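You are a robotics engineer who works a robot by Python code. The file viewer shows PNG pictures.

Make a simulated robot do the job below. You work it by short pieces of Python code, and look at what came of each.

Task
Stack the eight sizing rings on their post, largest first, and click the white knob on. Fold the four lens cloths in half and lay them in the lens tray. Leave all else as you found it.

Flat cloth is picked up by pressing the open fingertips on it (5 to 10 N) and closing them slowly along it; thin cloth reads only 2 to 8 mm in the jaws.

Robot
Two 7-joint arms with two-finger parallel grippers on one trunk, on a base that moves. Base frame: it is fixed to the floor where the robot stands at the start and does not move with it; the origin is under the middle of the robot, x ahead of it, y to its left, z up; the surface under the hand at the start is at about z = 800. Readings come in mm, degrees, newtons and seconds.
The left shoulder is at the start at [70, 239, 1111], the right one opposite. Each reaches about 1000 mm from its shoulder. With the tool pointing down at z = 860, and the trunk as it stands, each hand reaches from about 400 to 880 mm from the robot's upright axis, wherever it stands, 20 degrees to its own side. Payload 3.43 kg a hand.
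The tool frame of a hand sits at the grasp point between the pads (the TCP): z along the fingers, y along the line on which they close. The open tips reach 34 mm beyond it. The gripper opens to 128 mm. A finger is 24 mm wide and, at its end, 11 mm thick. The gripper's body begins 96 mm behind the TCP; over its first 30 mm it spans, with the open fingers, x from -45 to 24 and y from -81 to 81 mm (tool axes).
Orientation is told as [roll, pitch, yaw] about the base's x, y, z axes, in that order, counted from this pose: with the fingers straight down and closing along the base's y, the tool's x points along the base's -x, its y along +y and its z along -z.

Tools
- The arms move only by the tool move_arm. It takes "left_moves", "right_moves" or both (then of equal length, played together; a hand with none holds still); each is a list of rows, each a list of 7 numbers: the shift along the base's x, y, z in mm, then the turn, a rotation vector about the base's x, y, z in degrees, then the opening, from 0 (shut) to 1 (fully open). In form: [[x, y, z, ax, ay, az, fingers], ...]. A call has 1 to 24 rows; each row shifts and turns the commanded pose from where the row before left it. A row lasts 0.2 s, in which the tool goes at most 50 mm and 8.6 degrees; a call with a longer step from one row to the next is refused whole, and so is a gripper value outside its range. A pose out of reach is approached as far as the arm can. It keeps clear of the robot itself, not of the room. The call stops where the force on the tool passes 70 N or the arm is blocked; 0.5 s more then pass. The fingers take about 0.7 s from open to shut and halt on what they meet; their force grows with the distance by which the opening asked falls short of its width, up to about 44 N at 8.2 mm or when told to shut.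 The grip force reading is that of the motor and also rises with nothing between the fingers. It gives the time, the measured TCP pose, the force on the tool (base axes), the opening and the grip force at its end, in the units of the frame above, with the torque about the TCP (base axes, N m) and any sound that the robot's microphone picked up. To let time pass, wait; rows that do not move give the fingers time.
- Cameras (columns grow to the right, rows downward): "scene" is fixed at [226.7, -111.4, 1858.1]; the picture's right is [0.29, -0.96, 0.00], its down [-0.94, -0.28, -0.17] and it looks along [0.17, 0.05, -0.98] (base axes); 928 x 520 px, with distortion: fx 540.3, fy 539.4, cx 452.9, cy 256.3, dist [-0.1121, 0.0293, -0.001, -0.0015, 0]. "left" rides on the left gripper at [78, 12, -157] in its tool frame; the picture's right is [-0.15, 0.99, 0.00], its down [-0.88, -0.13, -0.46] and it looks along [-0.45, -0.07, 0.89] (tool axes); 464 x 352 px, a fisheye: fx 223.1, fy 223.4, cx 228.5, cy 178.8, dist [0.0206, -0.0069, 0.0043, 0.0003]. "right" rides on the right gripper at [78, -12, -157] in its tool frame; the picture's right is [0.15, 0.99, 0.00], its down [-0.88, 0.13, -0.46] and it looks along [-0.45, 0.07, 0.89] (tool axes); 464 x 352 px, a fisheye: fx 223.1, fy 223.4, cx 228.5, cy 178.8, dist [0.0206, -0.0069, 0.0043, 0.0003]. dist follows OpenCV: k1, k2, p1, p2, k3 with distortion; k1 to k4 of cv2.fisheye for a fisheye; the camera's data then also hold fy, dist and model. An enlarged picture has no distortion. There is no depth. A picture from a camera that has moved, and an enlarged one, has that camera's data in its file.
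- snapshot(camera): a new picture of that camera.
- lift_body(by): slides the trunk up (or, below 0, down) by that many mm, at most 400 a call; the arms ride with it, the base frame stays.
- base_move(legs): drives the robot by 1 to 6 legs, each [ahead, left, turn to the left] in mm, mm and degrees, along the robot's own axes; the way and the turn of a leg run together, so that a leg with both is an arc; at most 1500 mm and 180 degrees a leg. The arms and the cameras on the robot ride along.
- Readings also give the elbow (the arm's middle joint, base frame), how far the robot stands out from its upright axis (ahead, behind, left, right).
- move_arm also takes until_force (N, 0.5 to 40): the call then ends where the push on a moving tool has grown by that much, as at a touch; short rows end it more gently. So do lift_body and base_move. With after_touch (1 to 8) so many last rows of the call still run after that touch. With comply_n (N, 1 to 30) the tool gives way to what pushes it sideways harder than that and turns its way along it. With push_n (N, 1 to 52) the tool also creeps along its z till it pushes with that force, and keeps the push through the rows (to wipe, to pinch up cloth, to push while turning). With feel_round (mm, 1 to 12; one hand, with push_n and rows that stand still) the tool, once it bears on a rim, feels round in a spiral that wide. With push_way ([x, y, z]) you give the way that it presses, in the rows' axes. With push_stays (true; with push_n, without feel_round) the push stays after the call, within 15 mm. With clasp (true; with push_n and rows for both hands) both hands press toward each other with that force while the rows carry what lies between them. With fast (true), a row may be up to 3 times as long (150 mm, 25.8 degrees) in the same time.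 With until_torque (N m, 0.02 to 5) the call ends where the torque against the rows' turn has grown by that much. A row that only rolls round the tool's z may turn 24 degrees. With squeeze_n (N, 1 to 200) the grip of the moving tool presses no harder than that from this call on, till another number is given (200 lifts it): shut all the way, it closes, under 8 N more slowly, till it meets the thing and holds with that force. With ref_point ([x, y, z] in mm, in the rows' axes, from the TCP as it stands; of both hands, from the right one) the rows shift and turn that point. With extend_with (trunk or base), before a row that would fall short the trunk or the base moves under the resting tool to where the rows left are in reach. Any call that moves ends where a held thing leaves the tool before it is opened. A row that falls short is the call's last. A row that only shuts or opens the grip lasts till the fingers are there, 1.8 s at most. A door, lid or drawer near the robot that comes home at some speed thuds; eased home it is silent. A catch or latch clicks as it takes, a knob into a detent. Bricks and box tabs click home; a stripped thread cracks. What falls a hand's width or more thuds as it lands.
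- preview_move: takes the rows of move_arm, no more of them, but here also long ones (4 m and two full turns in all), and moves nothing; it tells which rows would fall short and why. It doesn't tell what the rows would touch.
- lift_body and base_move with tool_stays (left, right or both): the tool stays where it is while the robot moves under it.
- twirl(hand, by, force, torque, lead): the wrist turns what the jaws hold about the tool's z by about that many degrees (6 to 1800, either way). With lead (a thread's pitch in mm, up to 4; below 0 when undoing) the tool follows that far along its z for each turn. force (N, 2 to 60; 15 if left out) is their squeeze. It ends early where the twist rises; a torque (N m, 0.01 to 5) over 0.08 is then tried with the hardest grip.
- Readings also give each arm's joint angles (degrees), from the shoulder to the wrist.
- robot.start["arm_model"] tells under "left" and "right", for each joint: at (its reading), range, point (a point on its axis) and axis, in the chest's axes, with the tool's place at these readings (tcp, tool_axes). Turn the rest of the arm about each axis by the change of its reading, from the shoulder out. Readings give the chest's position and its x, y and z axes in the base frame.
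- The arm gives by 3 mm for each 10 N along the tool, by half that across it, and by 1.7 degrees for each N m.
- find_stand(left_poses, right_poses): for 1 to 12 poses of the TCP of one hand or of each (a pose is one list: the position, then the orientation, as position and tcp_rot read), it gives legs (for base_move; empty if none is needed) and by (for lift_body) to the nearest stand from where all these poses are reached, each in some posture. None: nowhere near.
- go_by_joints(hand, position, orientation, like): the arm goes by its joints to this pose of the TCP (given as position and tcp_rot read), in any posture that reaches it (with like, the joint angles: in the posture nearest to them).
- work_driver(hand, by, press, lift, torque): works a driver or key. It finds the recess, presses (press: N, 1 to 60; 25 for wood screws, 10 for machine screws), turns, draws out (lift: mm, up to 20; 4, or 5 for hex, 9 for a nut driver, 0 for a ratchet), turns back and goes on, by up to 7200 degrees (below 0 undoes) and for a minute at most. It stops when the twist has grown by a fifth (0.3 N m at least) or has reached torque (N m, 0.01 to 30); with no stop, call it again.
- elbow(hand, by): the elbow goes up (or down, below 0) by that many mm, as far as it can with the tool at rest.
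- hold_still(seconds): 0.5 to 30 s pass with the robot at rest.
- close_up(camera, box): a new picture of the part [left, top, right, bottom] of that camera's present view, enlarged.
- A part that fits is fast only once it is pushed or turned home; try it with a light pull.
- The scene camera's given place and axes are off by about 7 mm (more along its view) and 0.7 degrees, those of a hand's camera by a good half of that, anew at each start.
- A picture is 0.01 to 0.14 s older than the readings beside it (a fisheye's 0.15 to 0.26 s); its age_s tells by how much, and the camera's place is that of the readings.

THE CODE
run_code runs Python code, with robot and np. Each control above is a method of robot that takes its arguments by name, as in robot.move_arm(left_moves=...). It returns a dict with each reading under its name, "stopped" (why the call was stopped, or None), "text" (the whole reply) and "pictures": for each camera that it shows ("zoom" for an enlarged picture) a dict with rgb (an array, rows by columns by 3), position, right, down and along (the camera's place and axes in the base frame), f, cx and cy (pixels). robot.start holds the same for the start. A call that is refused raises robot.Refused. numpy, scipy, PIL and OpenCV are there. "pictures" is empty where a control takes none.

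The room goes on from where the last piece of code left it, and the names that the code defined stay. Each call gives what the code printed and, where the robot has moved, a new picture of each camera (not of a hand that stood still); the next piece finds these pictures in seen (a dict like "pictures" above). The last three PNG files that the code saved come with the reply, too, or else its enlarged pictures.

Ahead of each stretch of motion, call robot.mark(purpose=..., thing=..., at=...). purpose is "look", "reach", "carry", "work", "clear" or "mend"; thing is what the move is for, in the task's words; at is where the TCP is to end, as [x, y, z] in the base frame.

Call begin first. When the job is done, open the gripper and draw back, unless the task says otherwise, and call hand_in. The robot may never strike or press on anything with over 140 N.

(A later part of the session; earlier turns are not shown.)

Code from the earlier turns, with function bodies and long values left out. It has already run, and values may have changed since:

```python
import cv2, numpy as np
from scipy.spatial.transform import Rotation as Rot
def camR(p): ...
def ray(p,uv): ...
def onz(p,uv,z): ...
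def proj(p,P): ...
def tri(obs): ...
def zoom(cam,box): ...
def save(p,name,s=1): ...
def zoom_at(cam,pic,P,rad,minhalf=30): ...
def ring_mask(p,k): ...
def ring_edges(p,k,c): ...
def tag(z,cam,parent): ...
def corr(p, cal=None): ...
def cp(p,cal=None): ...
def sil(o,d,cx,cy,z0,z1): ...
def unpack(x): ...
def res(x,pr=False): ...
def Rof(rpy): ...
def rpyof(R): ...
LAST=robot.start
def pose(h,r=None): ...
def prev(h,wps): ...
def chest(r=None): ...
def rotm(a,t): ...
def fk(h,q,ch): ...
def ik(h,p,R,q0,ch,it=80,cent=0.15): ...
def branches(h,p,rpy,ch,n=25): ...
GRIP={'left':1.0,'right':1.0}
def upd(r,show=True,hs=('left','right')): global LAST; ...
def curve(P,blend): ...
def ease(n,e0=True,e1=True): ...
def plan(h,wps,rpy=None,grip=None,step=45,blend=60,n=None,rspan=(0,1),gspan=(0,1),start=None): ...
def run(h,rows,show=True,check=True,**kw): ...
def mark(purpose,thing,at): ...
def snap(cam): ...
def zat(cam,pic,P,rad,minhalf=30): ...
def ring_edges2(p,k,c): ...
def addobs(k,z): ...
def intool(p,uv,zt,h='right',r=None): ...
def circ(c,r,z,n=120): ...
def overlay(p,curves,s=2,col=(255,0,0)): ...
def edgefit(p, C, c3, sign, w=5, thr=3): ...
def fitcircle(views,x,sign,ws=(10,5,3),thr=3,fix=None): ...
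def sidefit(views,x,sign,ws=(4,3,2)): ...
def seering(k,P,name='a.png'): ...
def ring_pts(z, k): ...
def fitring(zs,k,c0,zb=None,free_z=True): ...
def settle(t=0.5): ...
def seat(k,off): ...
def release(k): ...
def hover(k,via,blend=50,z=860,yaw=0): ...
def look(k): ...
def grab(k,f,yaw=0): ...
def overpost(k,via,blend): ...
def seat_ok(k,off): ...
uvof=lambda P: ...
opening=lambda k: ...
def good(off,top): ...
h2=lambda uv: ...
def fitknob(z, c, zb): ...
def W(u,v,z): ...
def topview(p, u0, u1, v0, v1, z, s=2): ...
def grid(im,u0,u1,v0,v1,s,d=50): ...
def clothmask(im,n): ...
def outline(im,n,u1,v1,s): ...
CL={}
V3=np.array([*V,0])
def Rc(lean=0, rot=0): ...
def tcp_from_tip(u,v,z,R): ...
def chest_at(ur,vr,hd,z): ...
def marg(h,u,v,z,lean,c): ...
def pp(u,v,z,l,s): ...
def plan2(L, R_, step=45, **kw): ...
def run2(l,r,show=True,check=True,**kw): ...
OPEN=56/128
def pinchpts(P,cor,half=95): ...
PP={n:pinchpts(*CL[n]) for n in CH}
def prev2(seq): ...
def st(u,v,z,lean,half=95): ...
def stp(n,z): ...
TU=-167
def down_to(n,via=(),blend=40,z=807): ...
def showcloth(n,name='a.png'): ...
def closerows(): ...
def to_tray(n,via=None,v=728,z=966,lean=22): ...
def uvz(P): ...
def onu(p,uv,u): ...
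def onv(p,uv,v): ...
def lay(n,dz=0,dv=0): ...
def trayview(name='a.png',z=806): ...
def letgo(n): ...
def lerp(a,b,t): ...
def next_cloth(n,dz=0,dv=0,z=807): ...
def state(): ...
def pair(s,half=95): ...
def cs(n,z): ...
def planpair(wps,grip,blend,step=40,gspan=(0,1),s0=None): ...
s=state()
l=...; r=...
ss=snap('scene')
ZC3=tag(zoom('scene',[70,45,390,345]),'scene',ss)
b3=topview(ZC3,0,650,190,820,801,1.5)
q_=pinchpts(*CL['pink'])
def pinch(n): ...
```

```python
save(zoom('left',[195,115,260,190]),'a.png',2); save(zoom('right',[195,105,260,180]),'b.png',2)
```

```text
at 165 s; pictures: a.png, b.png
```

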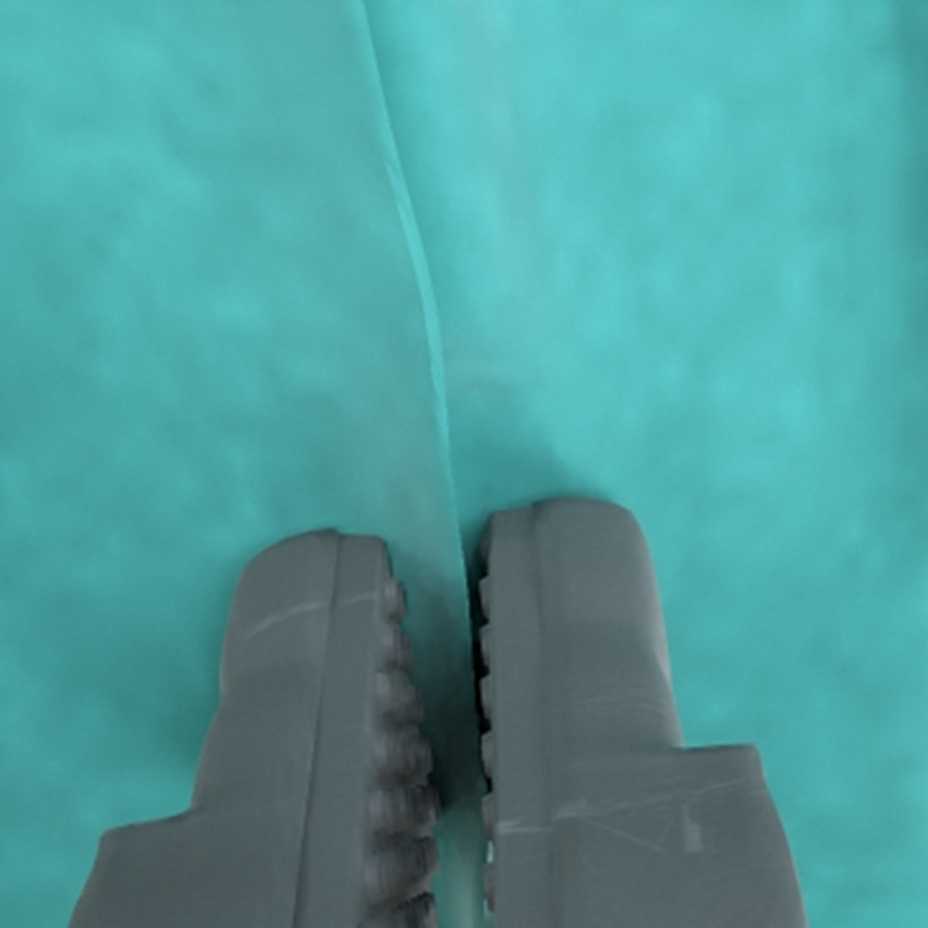

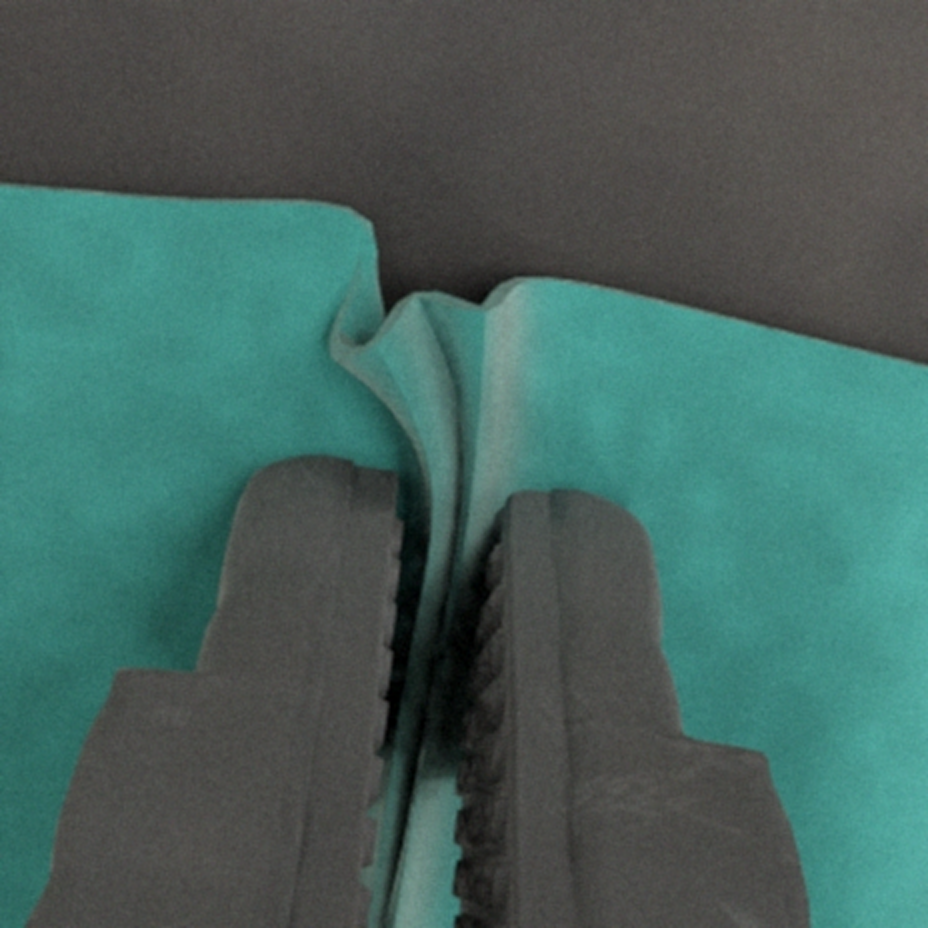

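```python
mark('work','teal lens cloth, finish the pinch',pose('right')[0])
gl=LAST['left_gripper_width']/128; gr=LAST['right_gripper_width']/128
r=run2([[0,0,-1.5,0,0,0,gl],[0,0,0,0,0,0,0.],[0,0,0,0,0,0,0.]],[[0,0,-1.5,0,0,0,gr],[0,0,0,0,0,0,0.],[0,0,0,0,0,0,0.]],push_n=6,check=False)
l,r_=planpair([[*cs('teal',0)[:2],900,0,PP['teal'][1]],[130,480,968,0,0],[TU+20,690,968,16,0],[TU,730,966,22,0]],0.,[50,70,25],step=36)
print(len(l),robot.preview_move(left_moves=l,right_moves=r_)['text'])
```

```text
t 165.9 stopped: None
  left [291.7, 335.0, 835.5] [-0.1, 0.1, 99.0] F [-0.5, -0.4, 7.1] T [0.1, 0.14, 0.05] w 2.4 gf 44.2 q [  90   35 -112  136 -106   75   -8]
  right [319.5, 147.8, 835.3] [0.2, 0.0, 99.1] F [-1.2, 0.6, 7.7] T [-0.02, 0.06, -0.01] w 2.6 gf 41.9 q [ 75  18 -98 139  71 -92  52]
   left_mean force : [-0.16, -0.44, 6.9]
   right_mean force : [-1.04, 0.32, 9.03]
   left joints allow a turn about the tool's z of : [170.0, -190.0]
   right joints allow a turn about the tool's z of : [130.0, -260.0]
20 every row is in reach
at 166 s; pictures: scene, right, left
```

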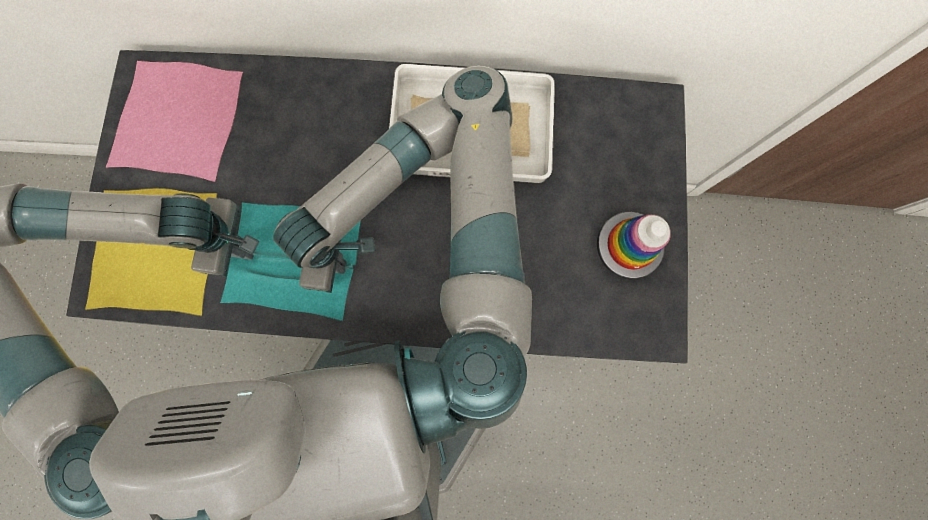

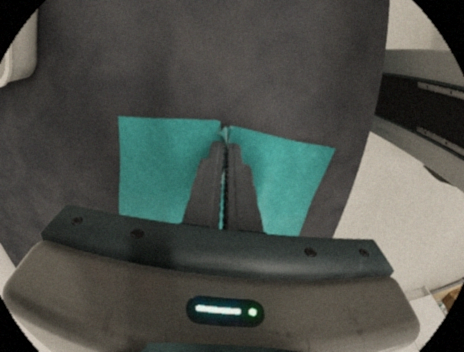

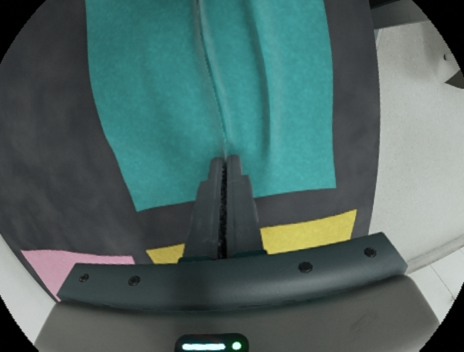

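```python
l,r_=planpair([[*cs('teal',0)[:2],925,0,PP['teal'][1]],[130,480,970,0,0],[TU+20,690,970,16,0],[TU,730,966,22,0]],0.,[45,70,25],step=36)
mark('carry','teal lens cloth, folded, to the lens tray',pair([TU,730,966,22,0])[1])
run2(l,r_); settle(0.8)
def hangview():
    sl=snap('left'); save(zoom('scene',[375,30,565,180]),'a.png'); save(zoom('right',[200,100,280,180]),'b.png',1); save(zoom('left',[150,20,310,190]),'c.png',1)
hangview()
```

```text
t 171.3 stopped: None
  left [715.4, 88.4, 994.5] [-22.2, -0.1, 102.8] F [-0.6, -1.9, -1.0] T [0.16, -0.18, 0.05] w 2.4 gf 44.3 q [ 101  -20 -101   61  -94   72  -24]
  right [757.4, -97.7, 995.0] [-22.0, -0.1, 102.5] F [-0.6, 0.6, -0.3] T [0.11, -0.06, 0.07] w 2.6 gf 42.0 q [ 85  73 -78 116  73 -86 -30]
   left joints allow a turn about the tool's z of : [140.0, -200.0]
   right joints allow a turn about the tool's z of : [200.0, -140.0]
at 172 s; pictures: scene, right, left, a.png, b.png, c.png
```

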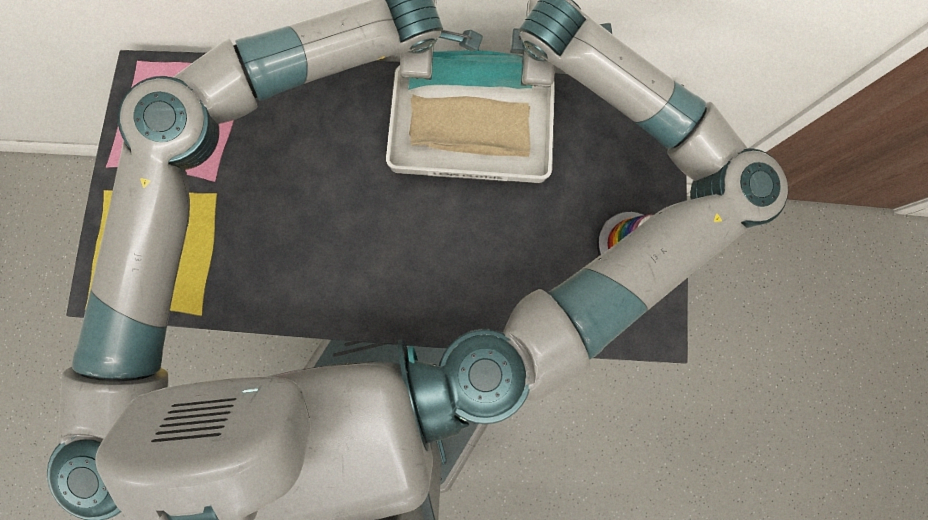

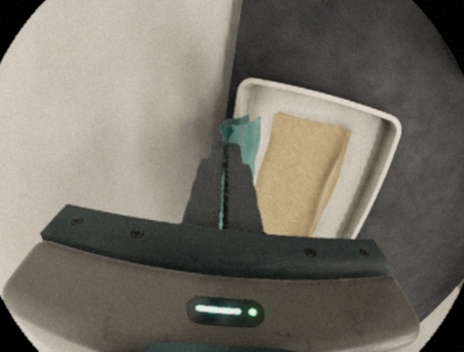

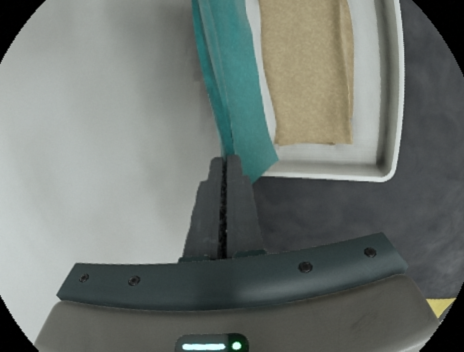

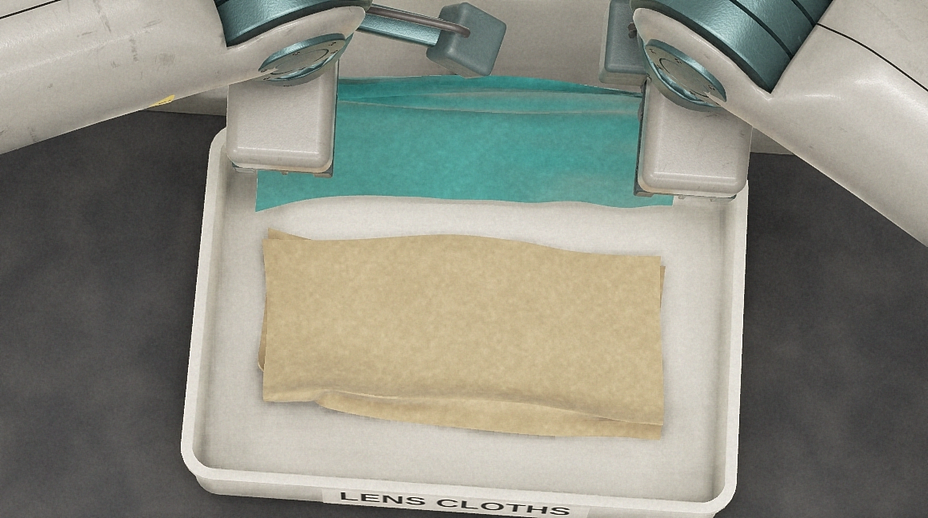

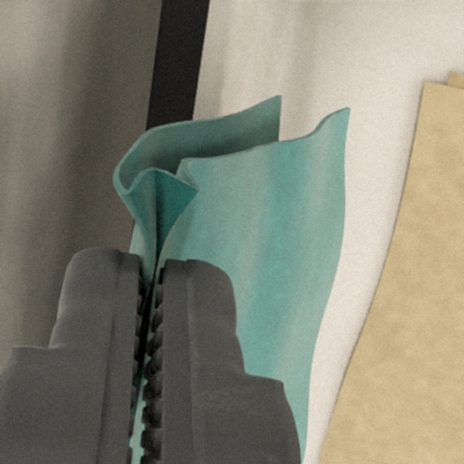

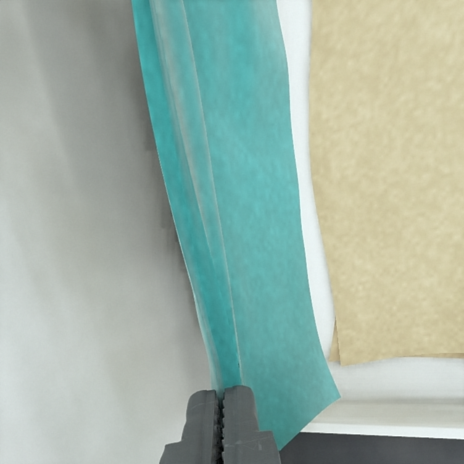

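```python
def lay2(n,dz,dv):
    wp=[[TU,731+dv,912+dz*.4,24,0],[TU,703+dv,899+dz*.6,26,0],[TU,626+dv,826+dz,34,0],[TU,617+dv,820+dz,35,0]]
    l,r=planpair(wp,0.,12,step=17); mark('carry',n+' lens cloth, lay it in the lens tray',pair(wp[-1])[1])
    return run2(l,r)
lay2('teal',5,10); settle()
trayview(); save(zoom('right',[150,90,290,200]),'b.png',2); save(zoom('left',[130,20,310,210]),'c.png',2)
```

```text
t 175.7 stopped: None
  left [608.4, 63.0, 853.1] [-34.7, 0.0, 102.4] F [0.0, -1.8, -1.1] T [0.27, -0.08, 0.18] w 2.4 gf 44.2 q [  93  -17 -113   93 -126   71   15]
  right [649.6, -122.4, 852.9] [-34.9, 0.2, 102.9] F [-0.5, 0.5, 0.2] T [0.03, -0.04, 0.01] w 2.6 gf 42.2 q [ 66  82 -92 139  32 -72  -2]
   left joints allow a turn about the tool's z of : [70.0, -190.0]
   right joints allow a turn about the tool's z of : [180.0, -170.0]
at 176 s; pictures: scene, right, left, a.png, b.png, c.png
```

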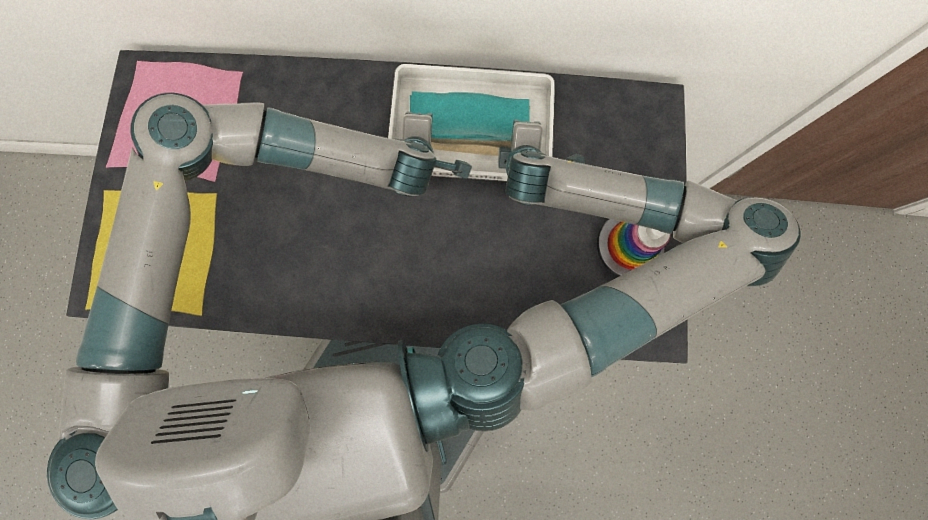

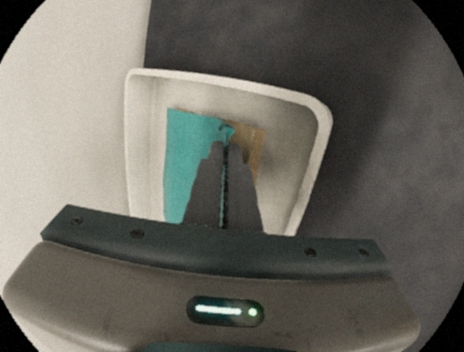

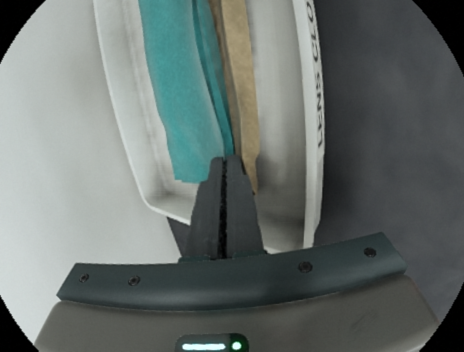

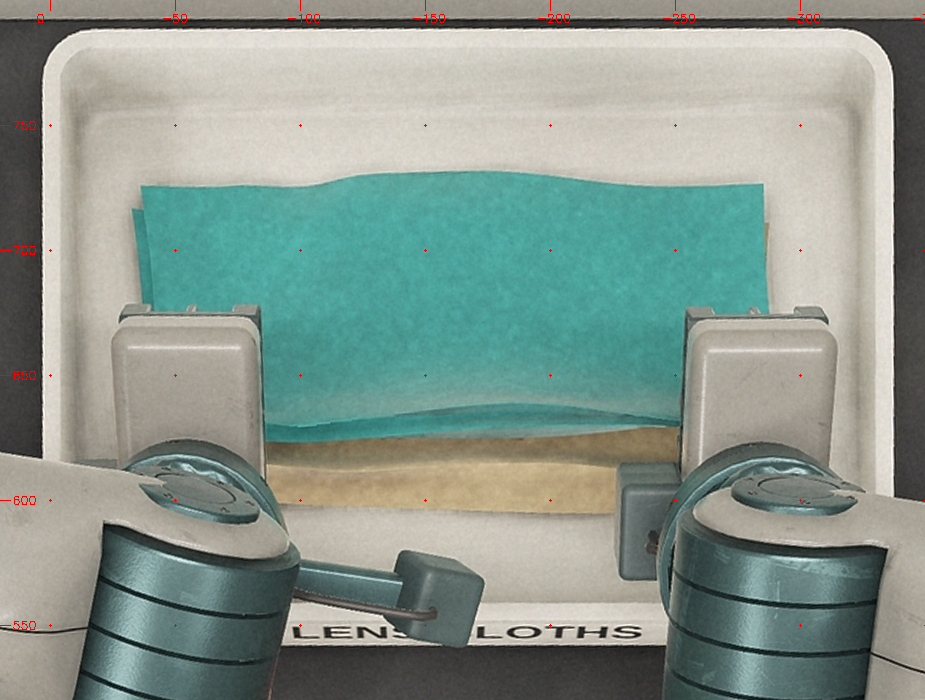

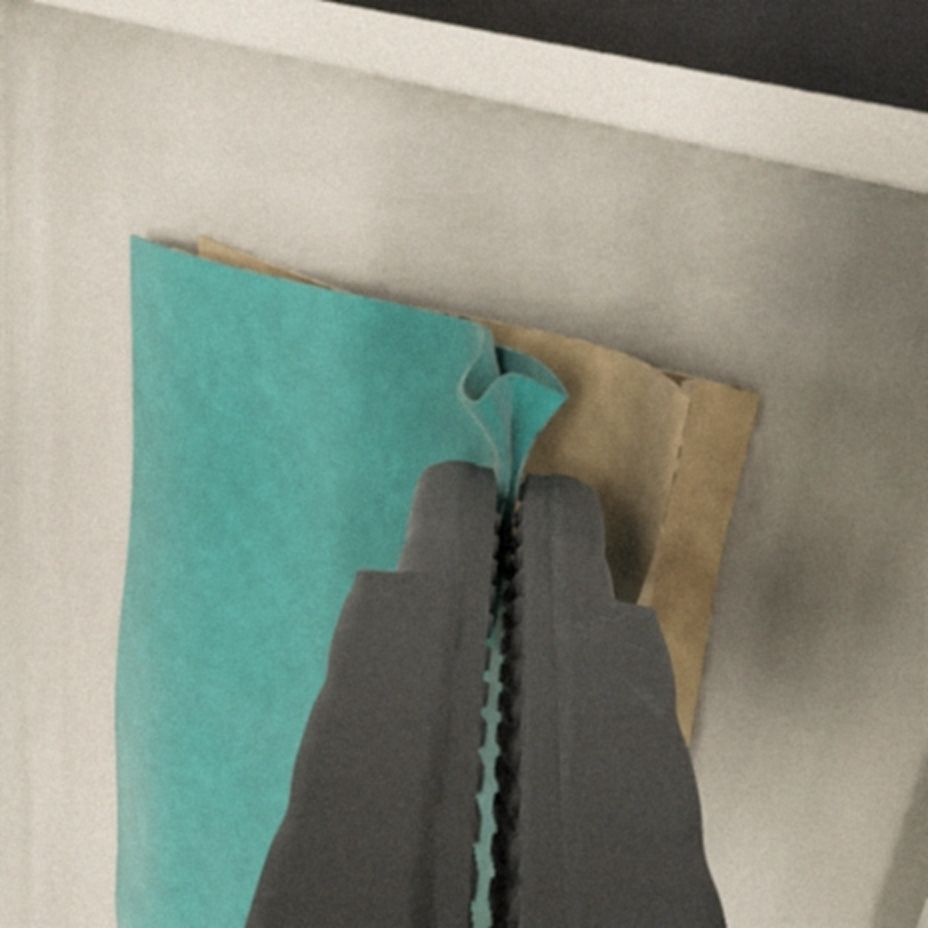

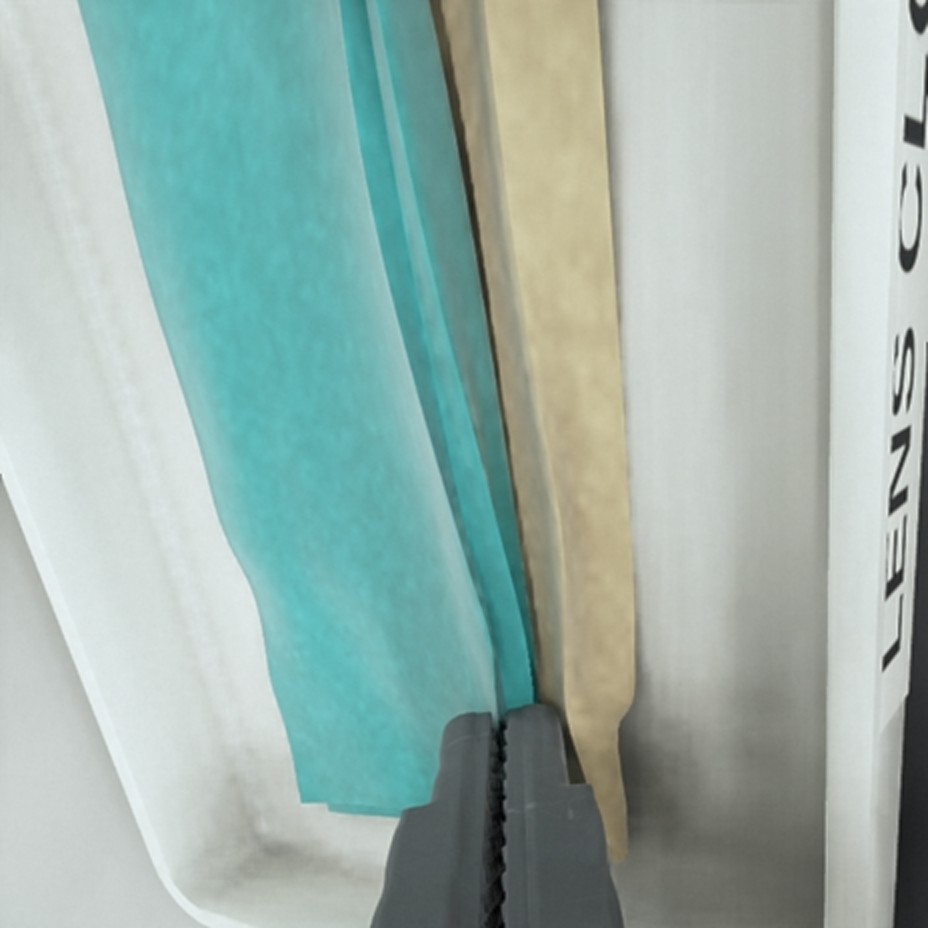

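```python
def letgo(n):
    mark('clear',n+' lens cloth',pose('right')[0]+[0,0,40])
    rows=[[0,0,0,0,0,0,17/128]]; run2(rows,rows,show=False,check=False)
letgo('teal'); settle(); trayview('b.png'); save(zoom('right',[150,90,290,200]),'c.png',2)
s=state()
l,r=planpair([[TU,s[1]-10,s[2]+26,31,0],[TU+15,615,890,16,0],[*cs('pink',0)[:2],885,0,PP['pink'][1]],cs('pink',807)],OPEN,[12,25,60],gspan=(0.25,0.6),step=46)
print(len(l),robot.preview_move(left_moves=l,right_moves=r)['text'])
```

```text
23 every row is in reach
at 177 s; pictures: scene, right, left, b.png, c.png
```

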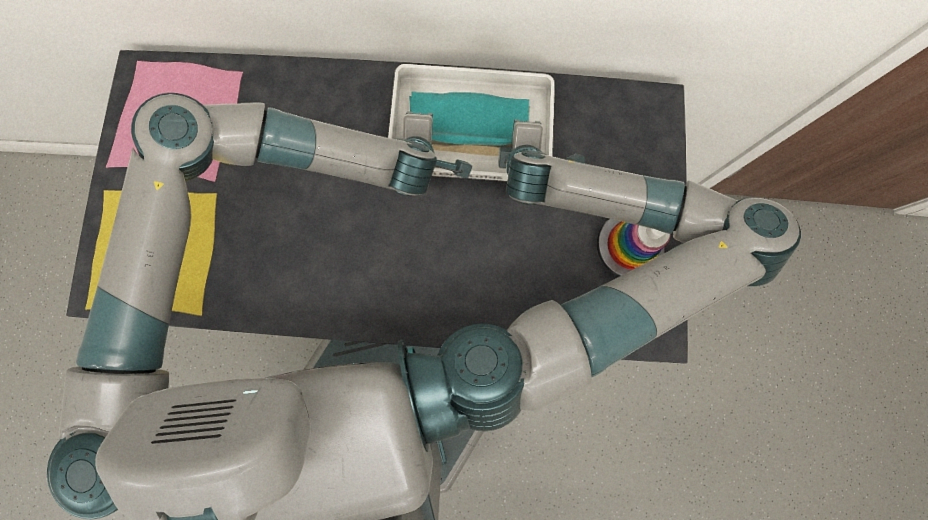

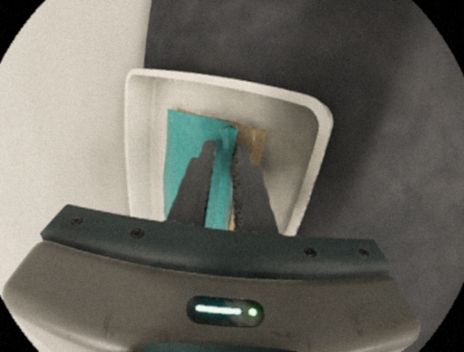

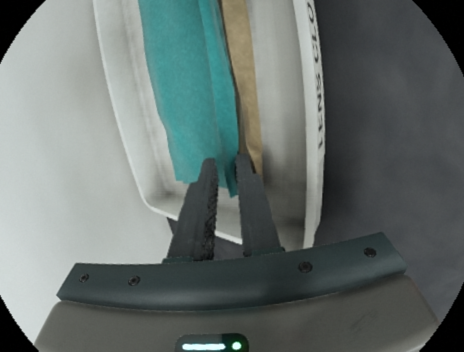

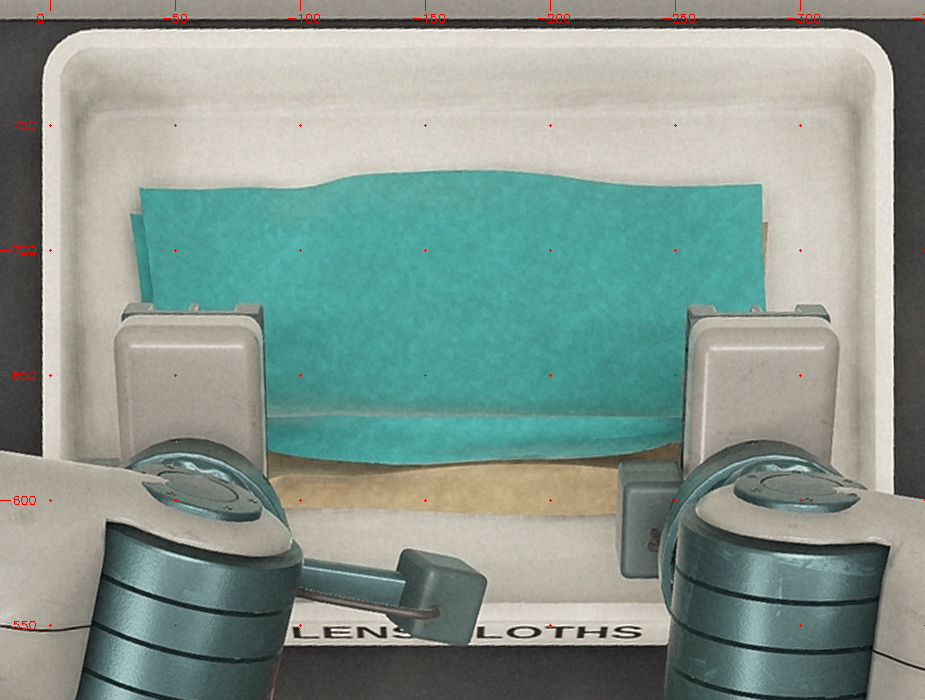

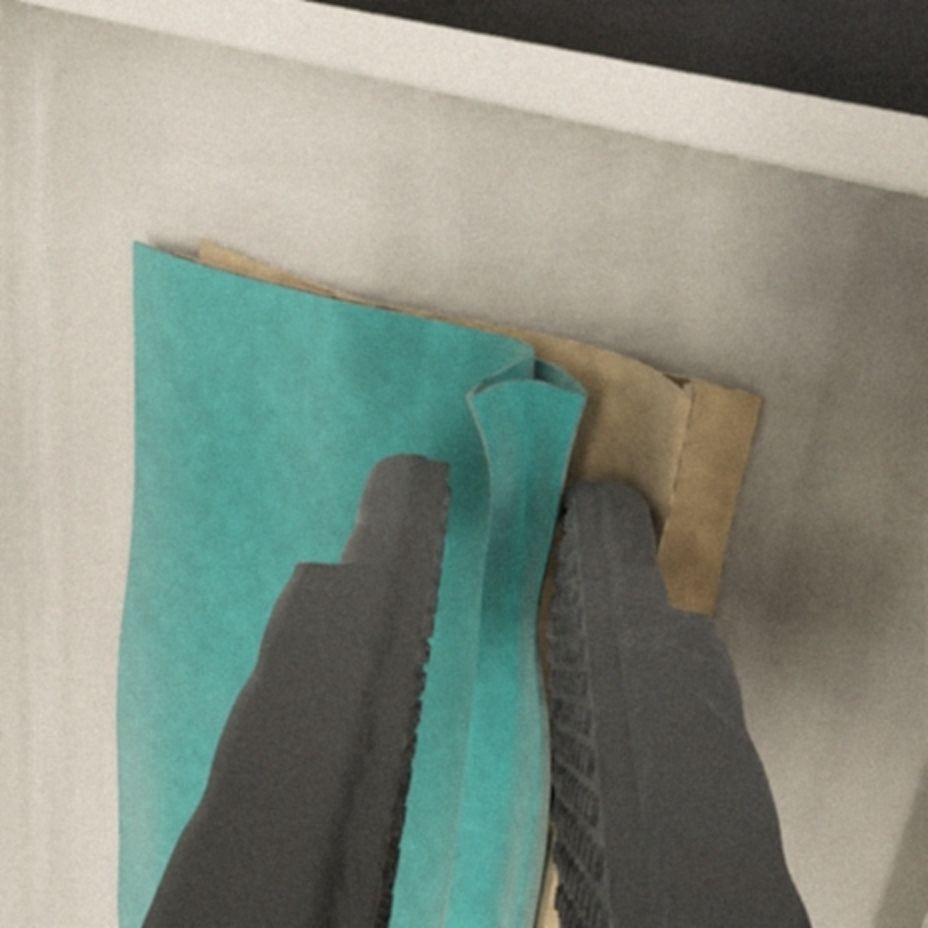

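```python
OPEN=49/128
l,r=planpair([[TU,s[1]-10,s[2]+26,31,0],[TU+15,615,890,16,0],[*cs('pink',0)[:2],885,0,PP['pink'][1]],cs('pink',807)],OPEN,[12,25,60],gspan=(0.25,0.6),step=46)
mark('reach','pink lens cloth',pair(cs('pink',807))[1])
run2(l,r); settle(); showcloth('pink'); trayview('b.png')
```

```text
t 183.2 stopped: None
  left [508.6, 685.9, 841.4] [-0.4, 0.1, 98.4] F [0.1, -0.6, 0.3] T [0.12, 0.02, 0.0] w 47.3 gf 0.1 q [  88   33 -104   59  -84   76  -86]
  right [536.4, 497.9, 841.5] [-0.2, 0.0, 98.1] F [0.1, 0.4, -0.2] T [-0.08, 0.0, 0.01] w 49.7 gf 0.1 q [ 79 -13 -84  43  76 -88 -12]
   left joints allow a turn about the tool's z of : [80.0, -260.0]
   right joints allow a turn about the tool's z of : [190.0, -160.0]
at 184 s; pictures: scene, right, left, a.png, b.png
```

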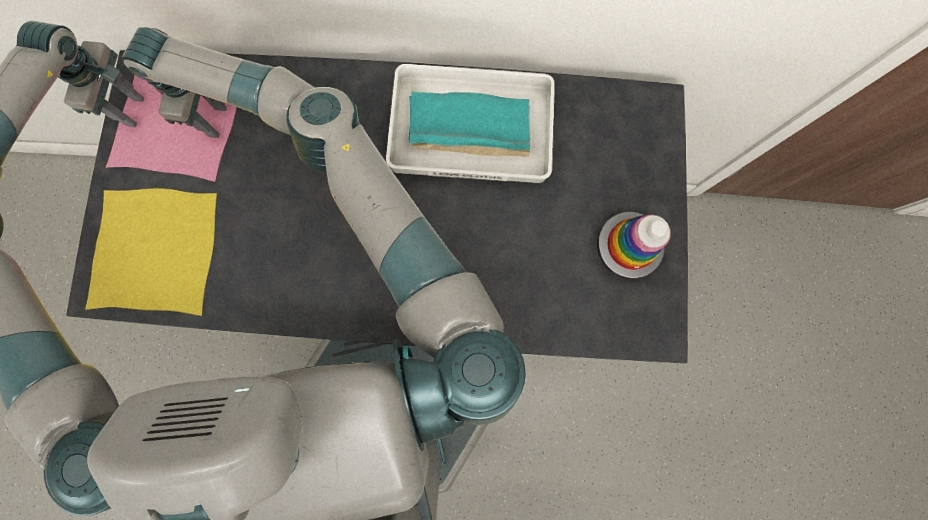

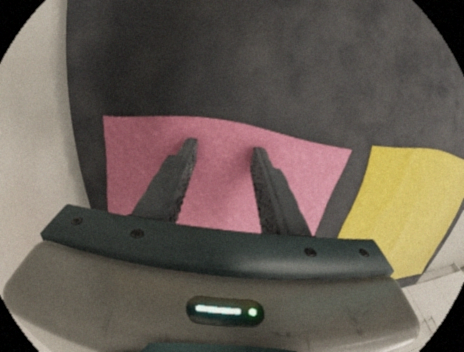

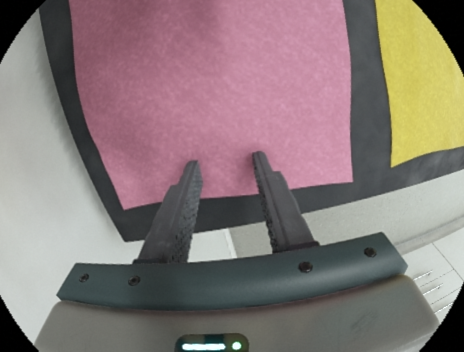

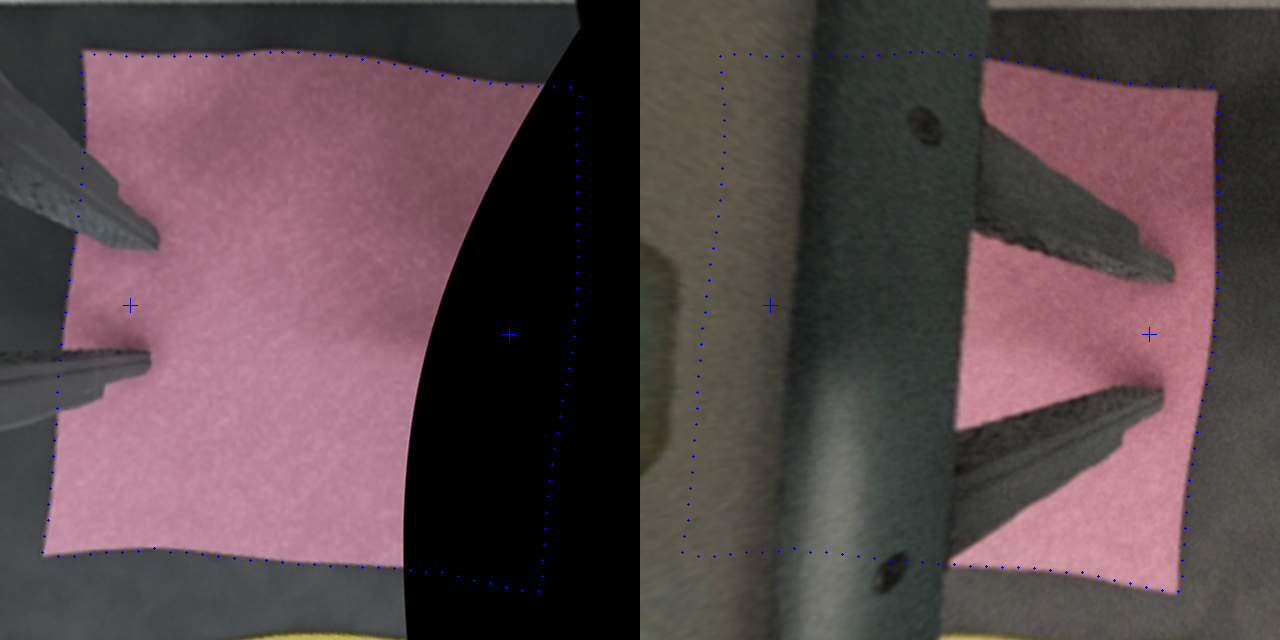

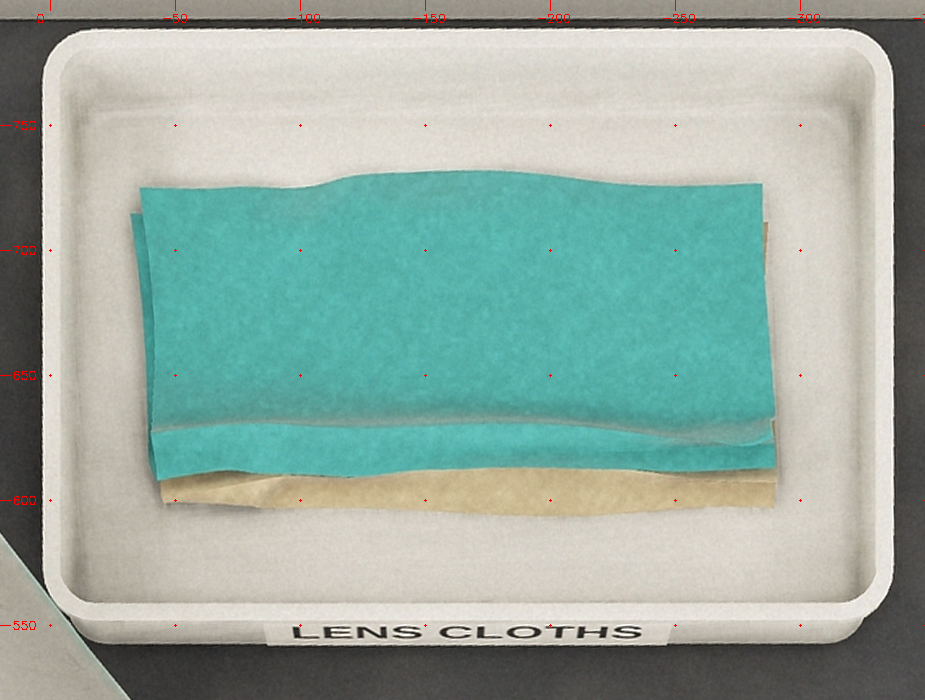

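```python
def closerows(): return [[0,0,0,0,0,0,float(w/128)] for w in (42,35,29,23,17,11,0,0)]
r=pinch('pink'); showcloth('pink'); save(zoom('left',[195,115,260,190]),'b.png'); save(zoom('right',[195,105,260,180]),'c.png')
```

```text
t 184.8 stopped: None
  left [508.5, 685.9, 835.3] [-0.2, 0.1, 98.3] F [-0.5, -0.5, 9.4] T [0.05, 0.22, 0.02] w 47.5 gf 0.1 q [  87   32 -104   58  -84   75  -87]
  right [535.7, 497.3, 835.0] [-0.1, 0.0, 98.0] F [0.7, 0.7, 9.8] T [0.0, 0.18, 0.0] w 47.0 gf 1.3 q [ 78 -14 -84  42  75 -87 -12]
   left_mean force : [0.11, 0.22, 7.07]
   right_mean force : [0.92, 0.05, 7.43]
   left joints allow a turn about the tool's z of : [80.0, -260.0]
   right joints allow a turn about the tool's z of : [190.0, -160.0]
t 192.6 stopped: None
  left [509.0, 685.6, 835.3] [-0.1, 0.1, 98.2] F [-1.0, 0.3, 6.1] T [0.05, 0.05, 0.02] w 3.1 gf 12.3 q [  87   32 -104   58  -84   76  -87]
  right [535.6, 497.5, 835.1] [-0.2, 0.2, 97.9] F [0.1, -1.0, 7.7] T [-0.08, 0.05, 0.0] w 3.1 gf 13.4 q [ 78 -14 -84  42  75 -87 -12]
   left_mean force : [-1.29, 0.09, 6.94]
   right_mean force : [-0.16, 0.01, 6.91]
   left joints allow a turn about the tool's z of : [80.0, -260.0]
   right joints allow a turn about the tool's z of : [190.0, -160.0]
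at 193 s; pictures: scene, right, left, a.png, b.png, c.png
```

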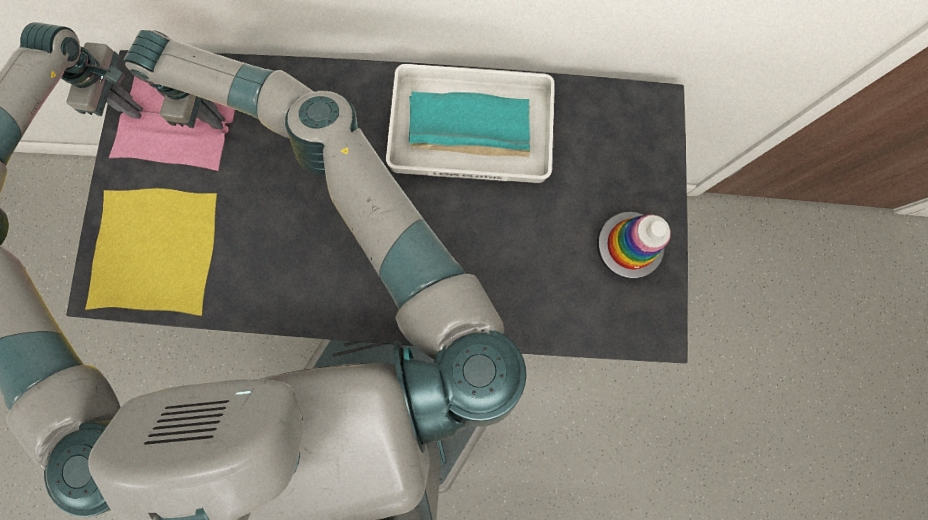

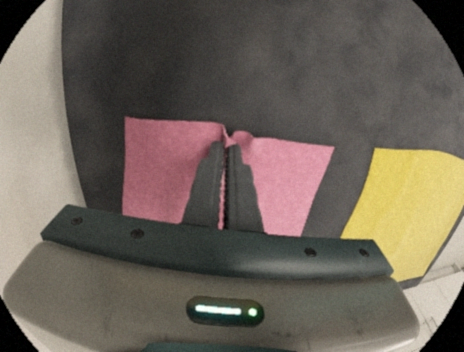

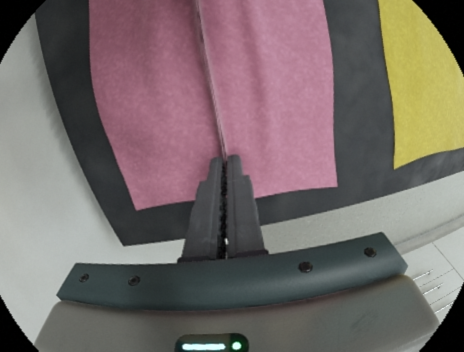

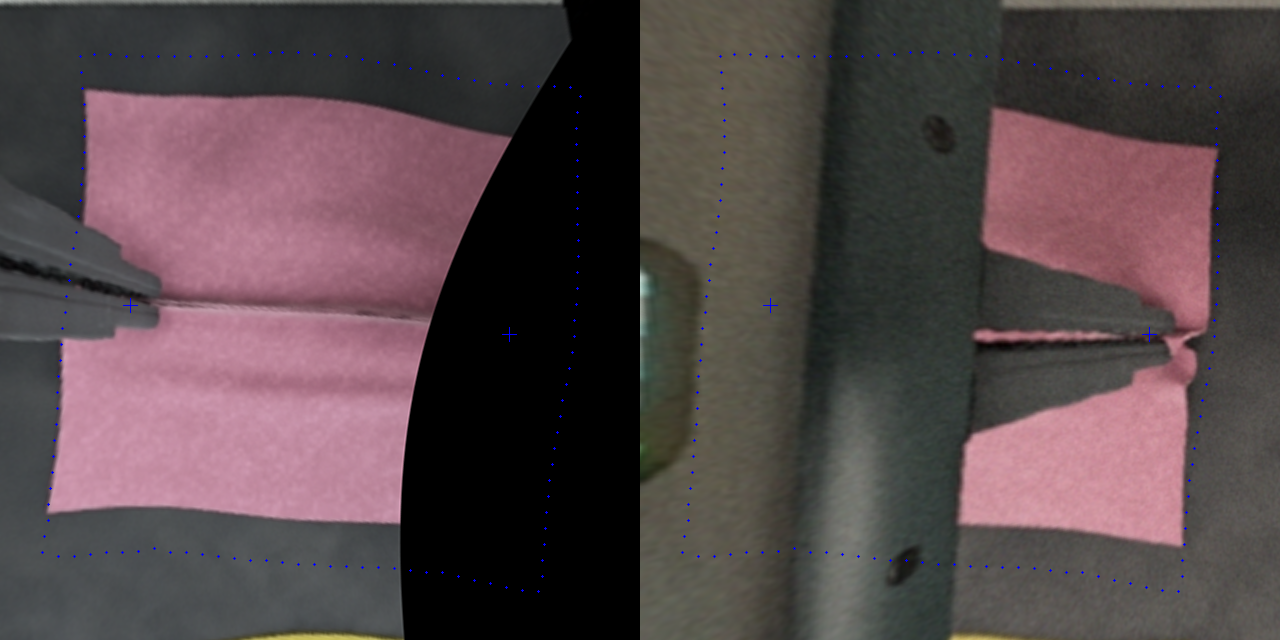

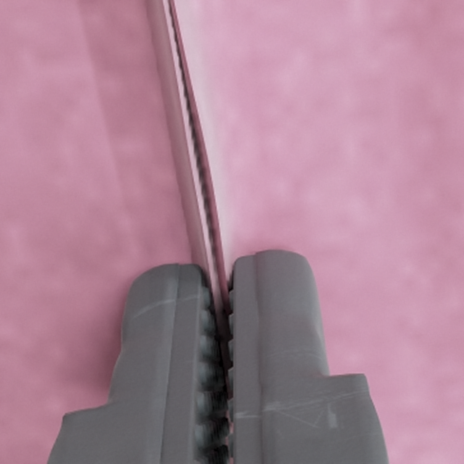

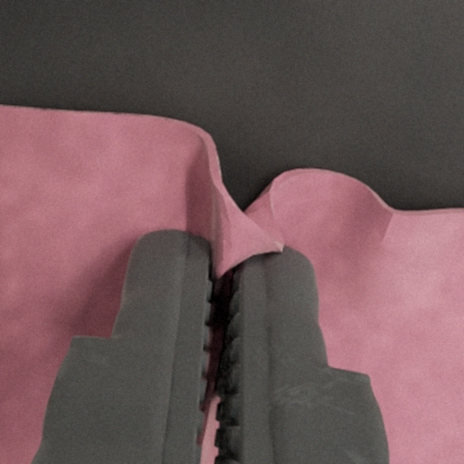

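```python
l,r_=planpair([[*cs('pink',0)[:2],972,0,PP['pink'][1]],[TU+60,700,974,14,0],[TU,738,972,22,0]],0.,[60,40],step=40)
print(len(l)); mark('carry','pink lens cloth, folded, to the lens tray',pair([TU,738,972,22,0])[1])
run2(l,r_); settle(0.8); hangview()
```

```text
22
t 198.8 stopped: None
  left [722.5, 90.1, 999.8] [-22.1, -0.1, 102.7] F [-0.3, -1.5, -0.4] T [0.06, -0.1, 0.01] w 2.9 gf 12.0 q [ 102  -21 -101   59  -93   72  -26]
  right [765.8, -95.9, 999.4] [-21.7, 0.0, 103.1] F [-0.4, 0.5, -0.1] T [0.15, -0.03, 0.08] w 3.1 gf 12.5 q [ 84  72 -75 114  73 -87 -33]
   left joints allow a turn about the tool's z of : [140.0, -200.0]
   right joints allow a turn about the tool's z of : [200.0, -140.0]
at 200 s; pictures: scene, right, left, a.png, b.png, c.png
```

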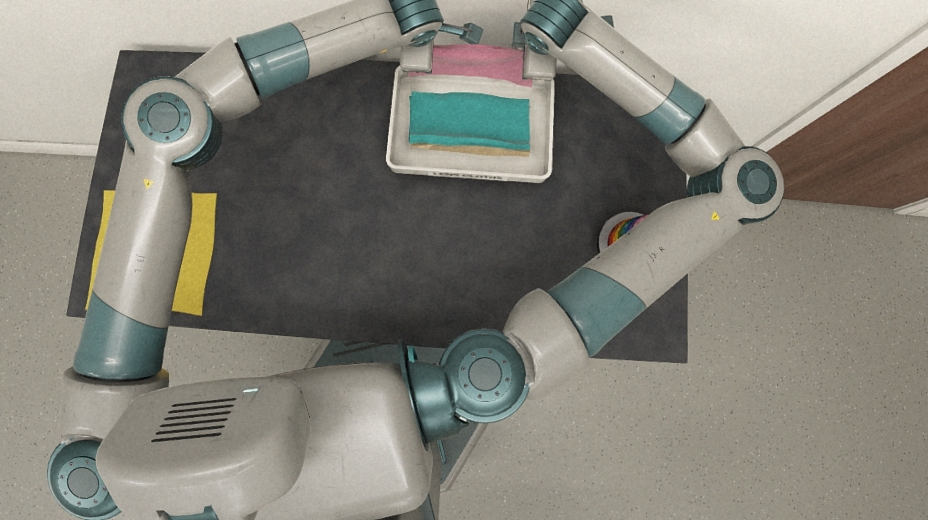

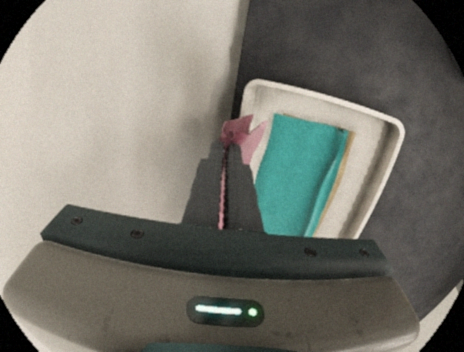

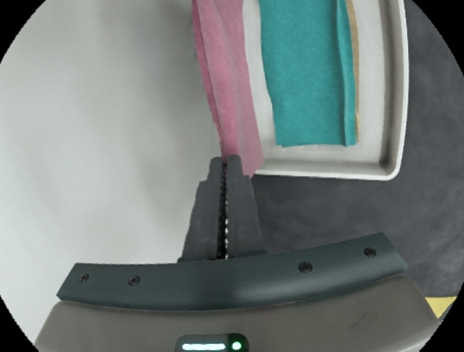

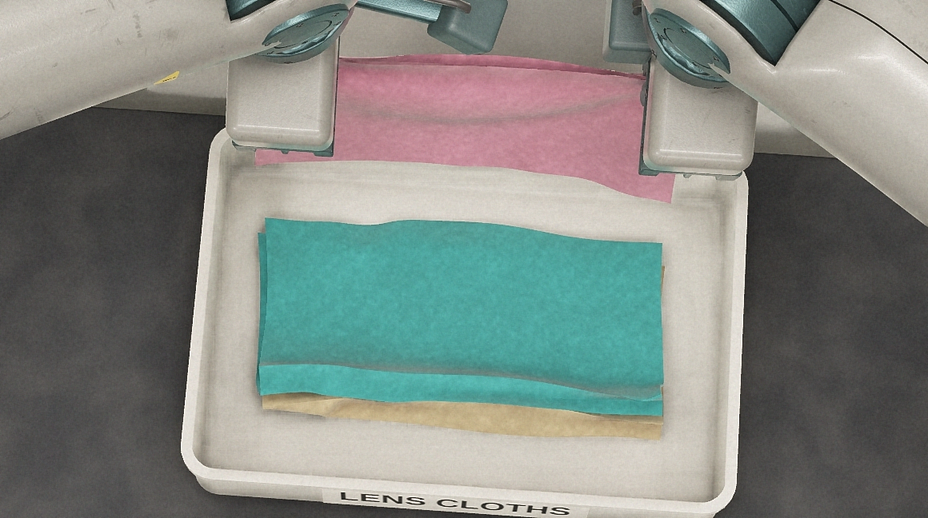

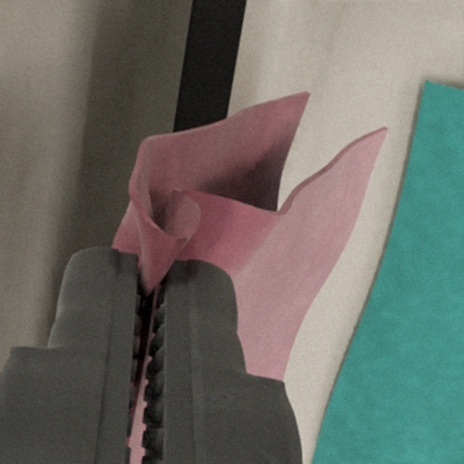

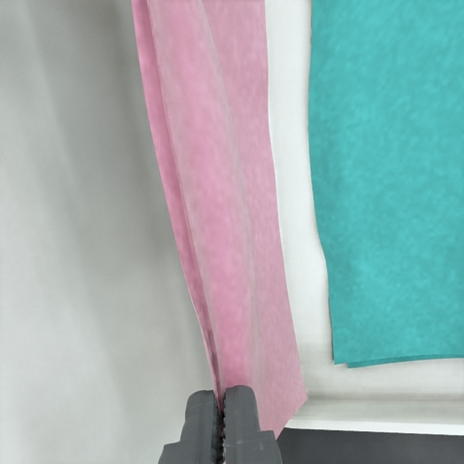

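```python
def lay3(n,wp):
    l,r=planpair(wp,0.,12,step=17); mark('carry',n+' lens cloth, lay it in the lens tray',pair(wp[-1])[1])
    return run2(l,r)
lay3('pink',[[TU,744,913,24,0],[TU,710,902,26,0],[TU,638,836,34,0],[TU,629,830,35,0]]); settle()
trayview(); save(zoom('right',[150,90,290,200]),'b.png',2); save(zoom('left',[130,20,310,210]),'c.png',2)
```

```text
t 203.4 stopped: None
  left [610.3, 63.9, 858.3] [-34.7, 0.0, 102.6] F [-0.4, -2.0, -0.3] T [0.28, -0.07, 0.17] w 2.9 gf 11.8 q [  94  -17 -114   93 -125   70   15]
  right [651.8, -121.4, 858.3] [-35.1, -0.1, 102.5] F [0.2, 0.4, 0.6] T [0.01, 0.07, 0.04] w 3.1 gf 13.0 q [ 61  82 -85 139  32 -72  -3]
   left joints allow a turn about the tool's z of : [70.0, -190.0]
   right joints allow a turn about the tool's z of : [180.0, -170.0]
at 204 s; pictures: scene, right, left, a.png, b.png, c.png
```

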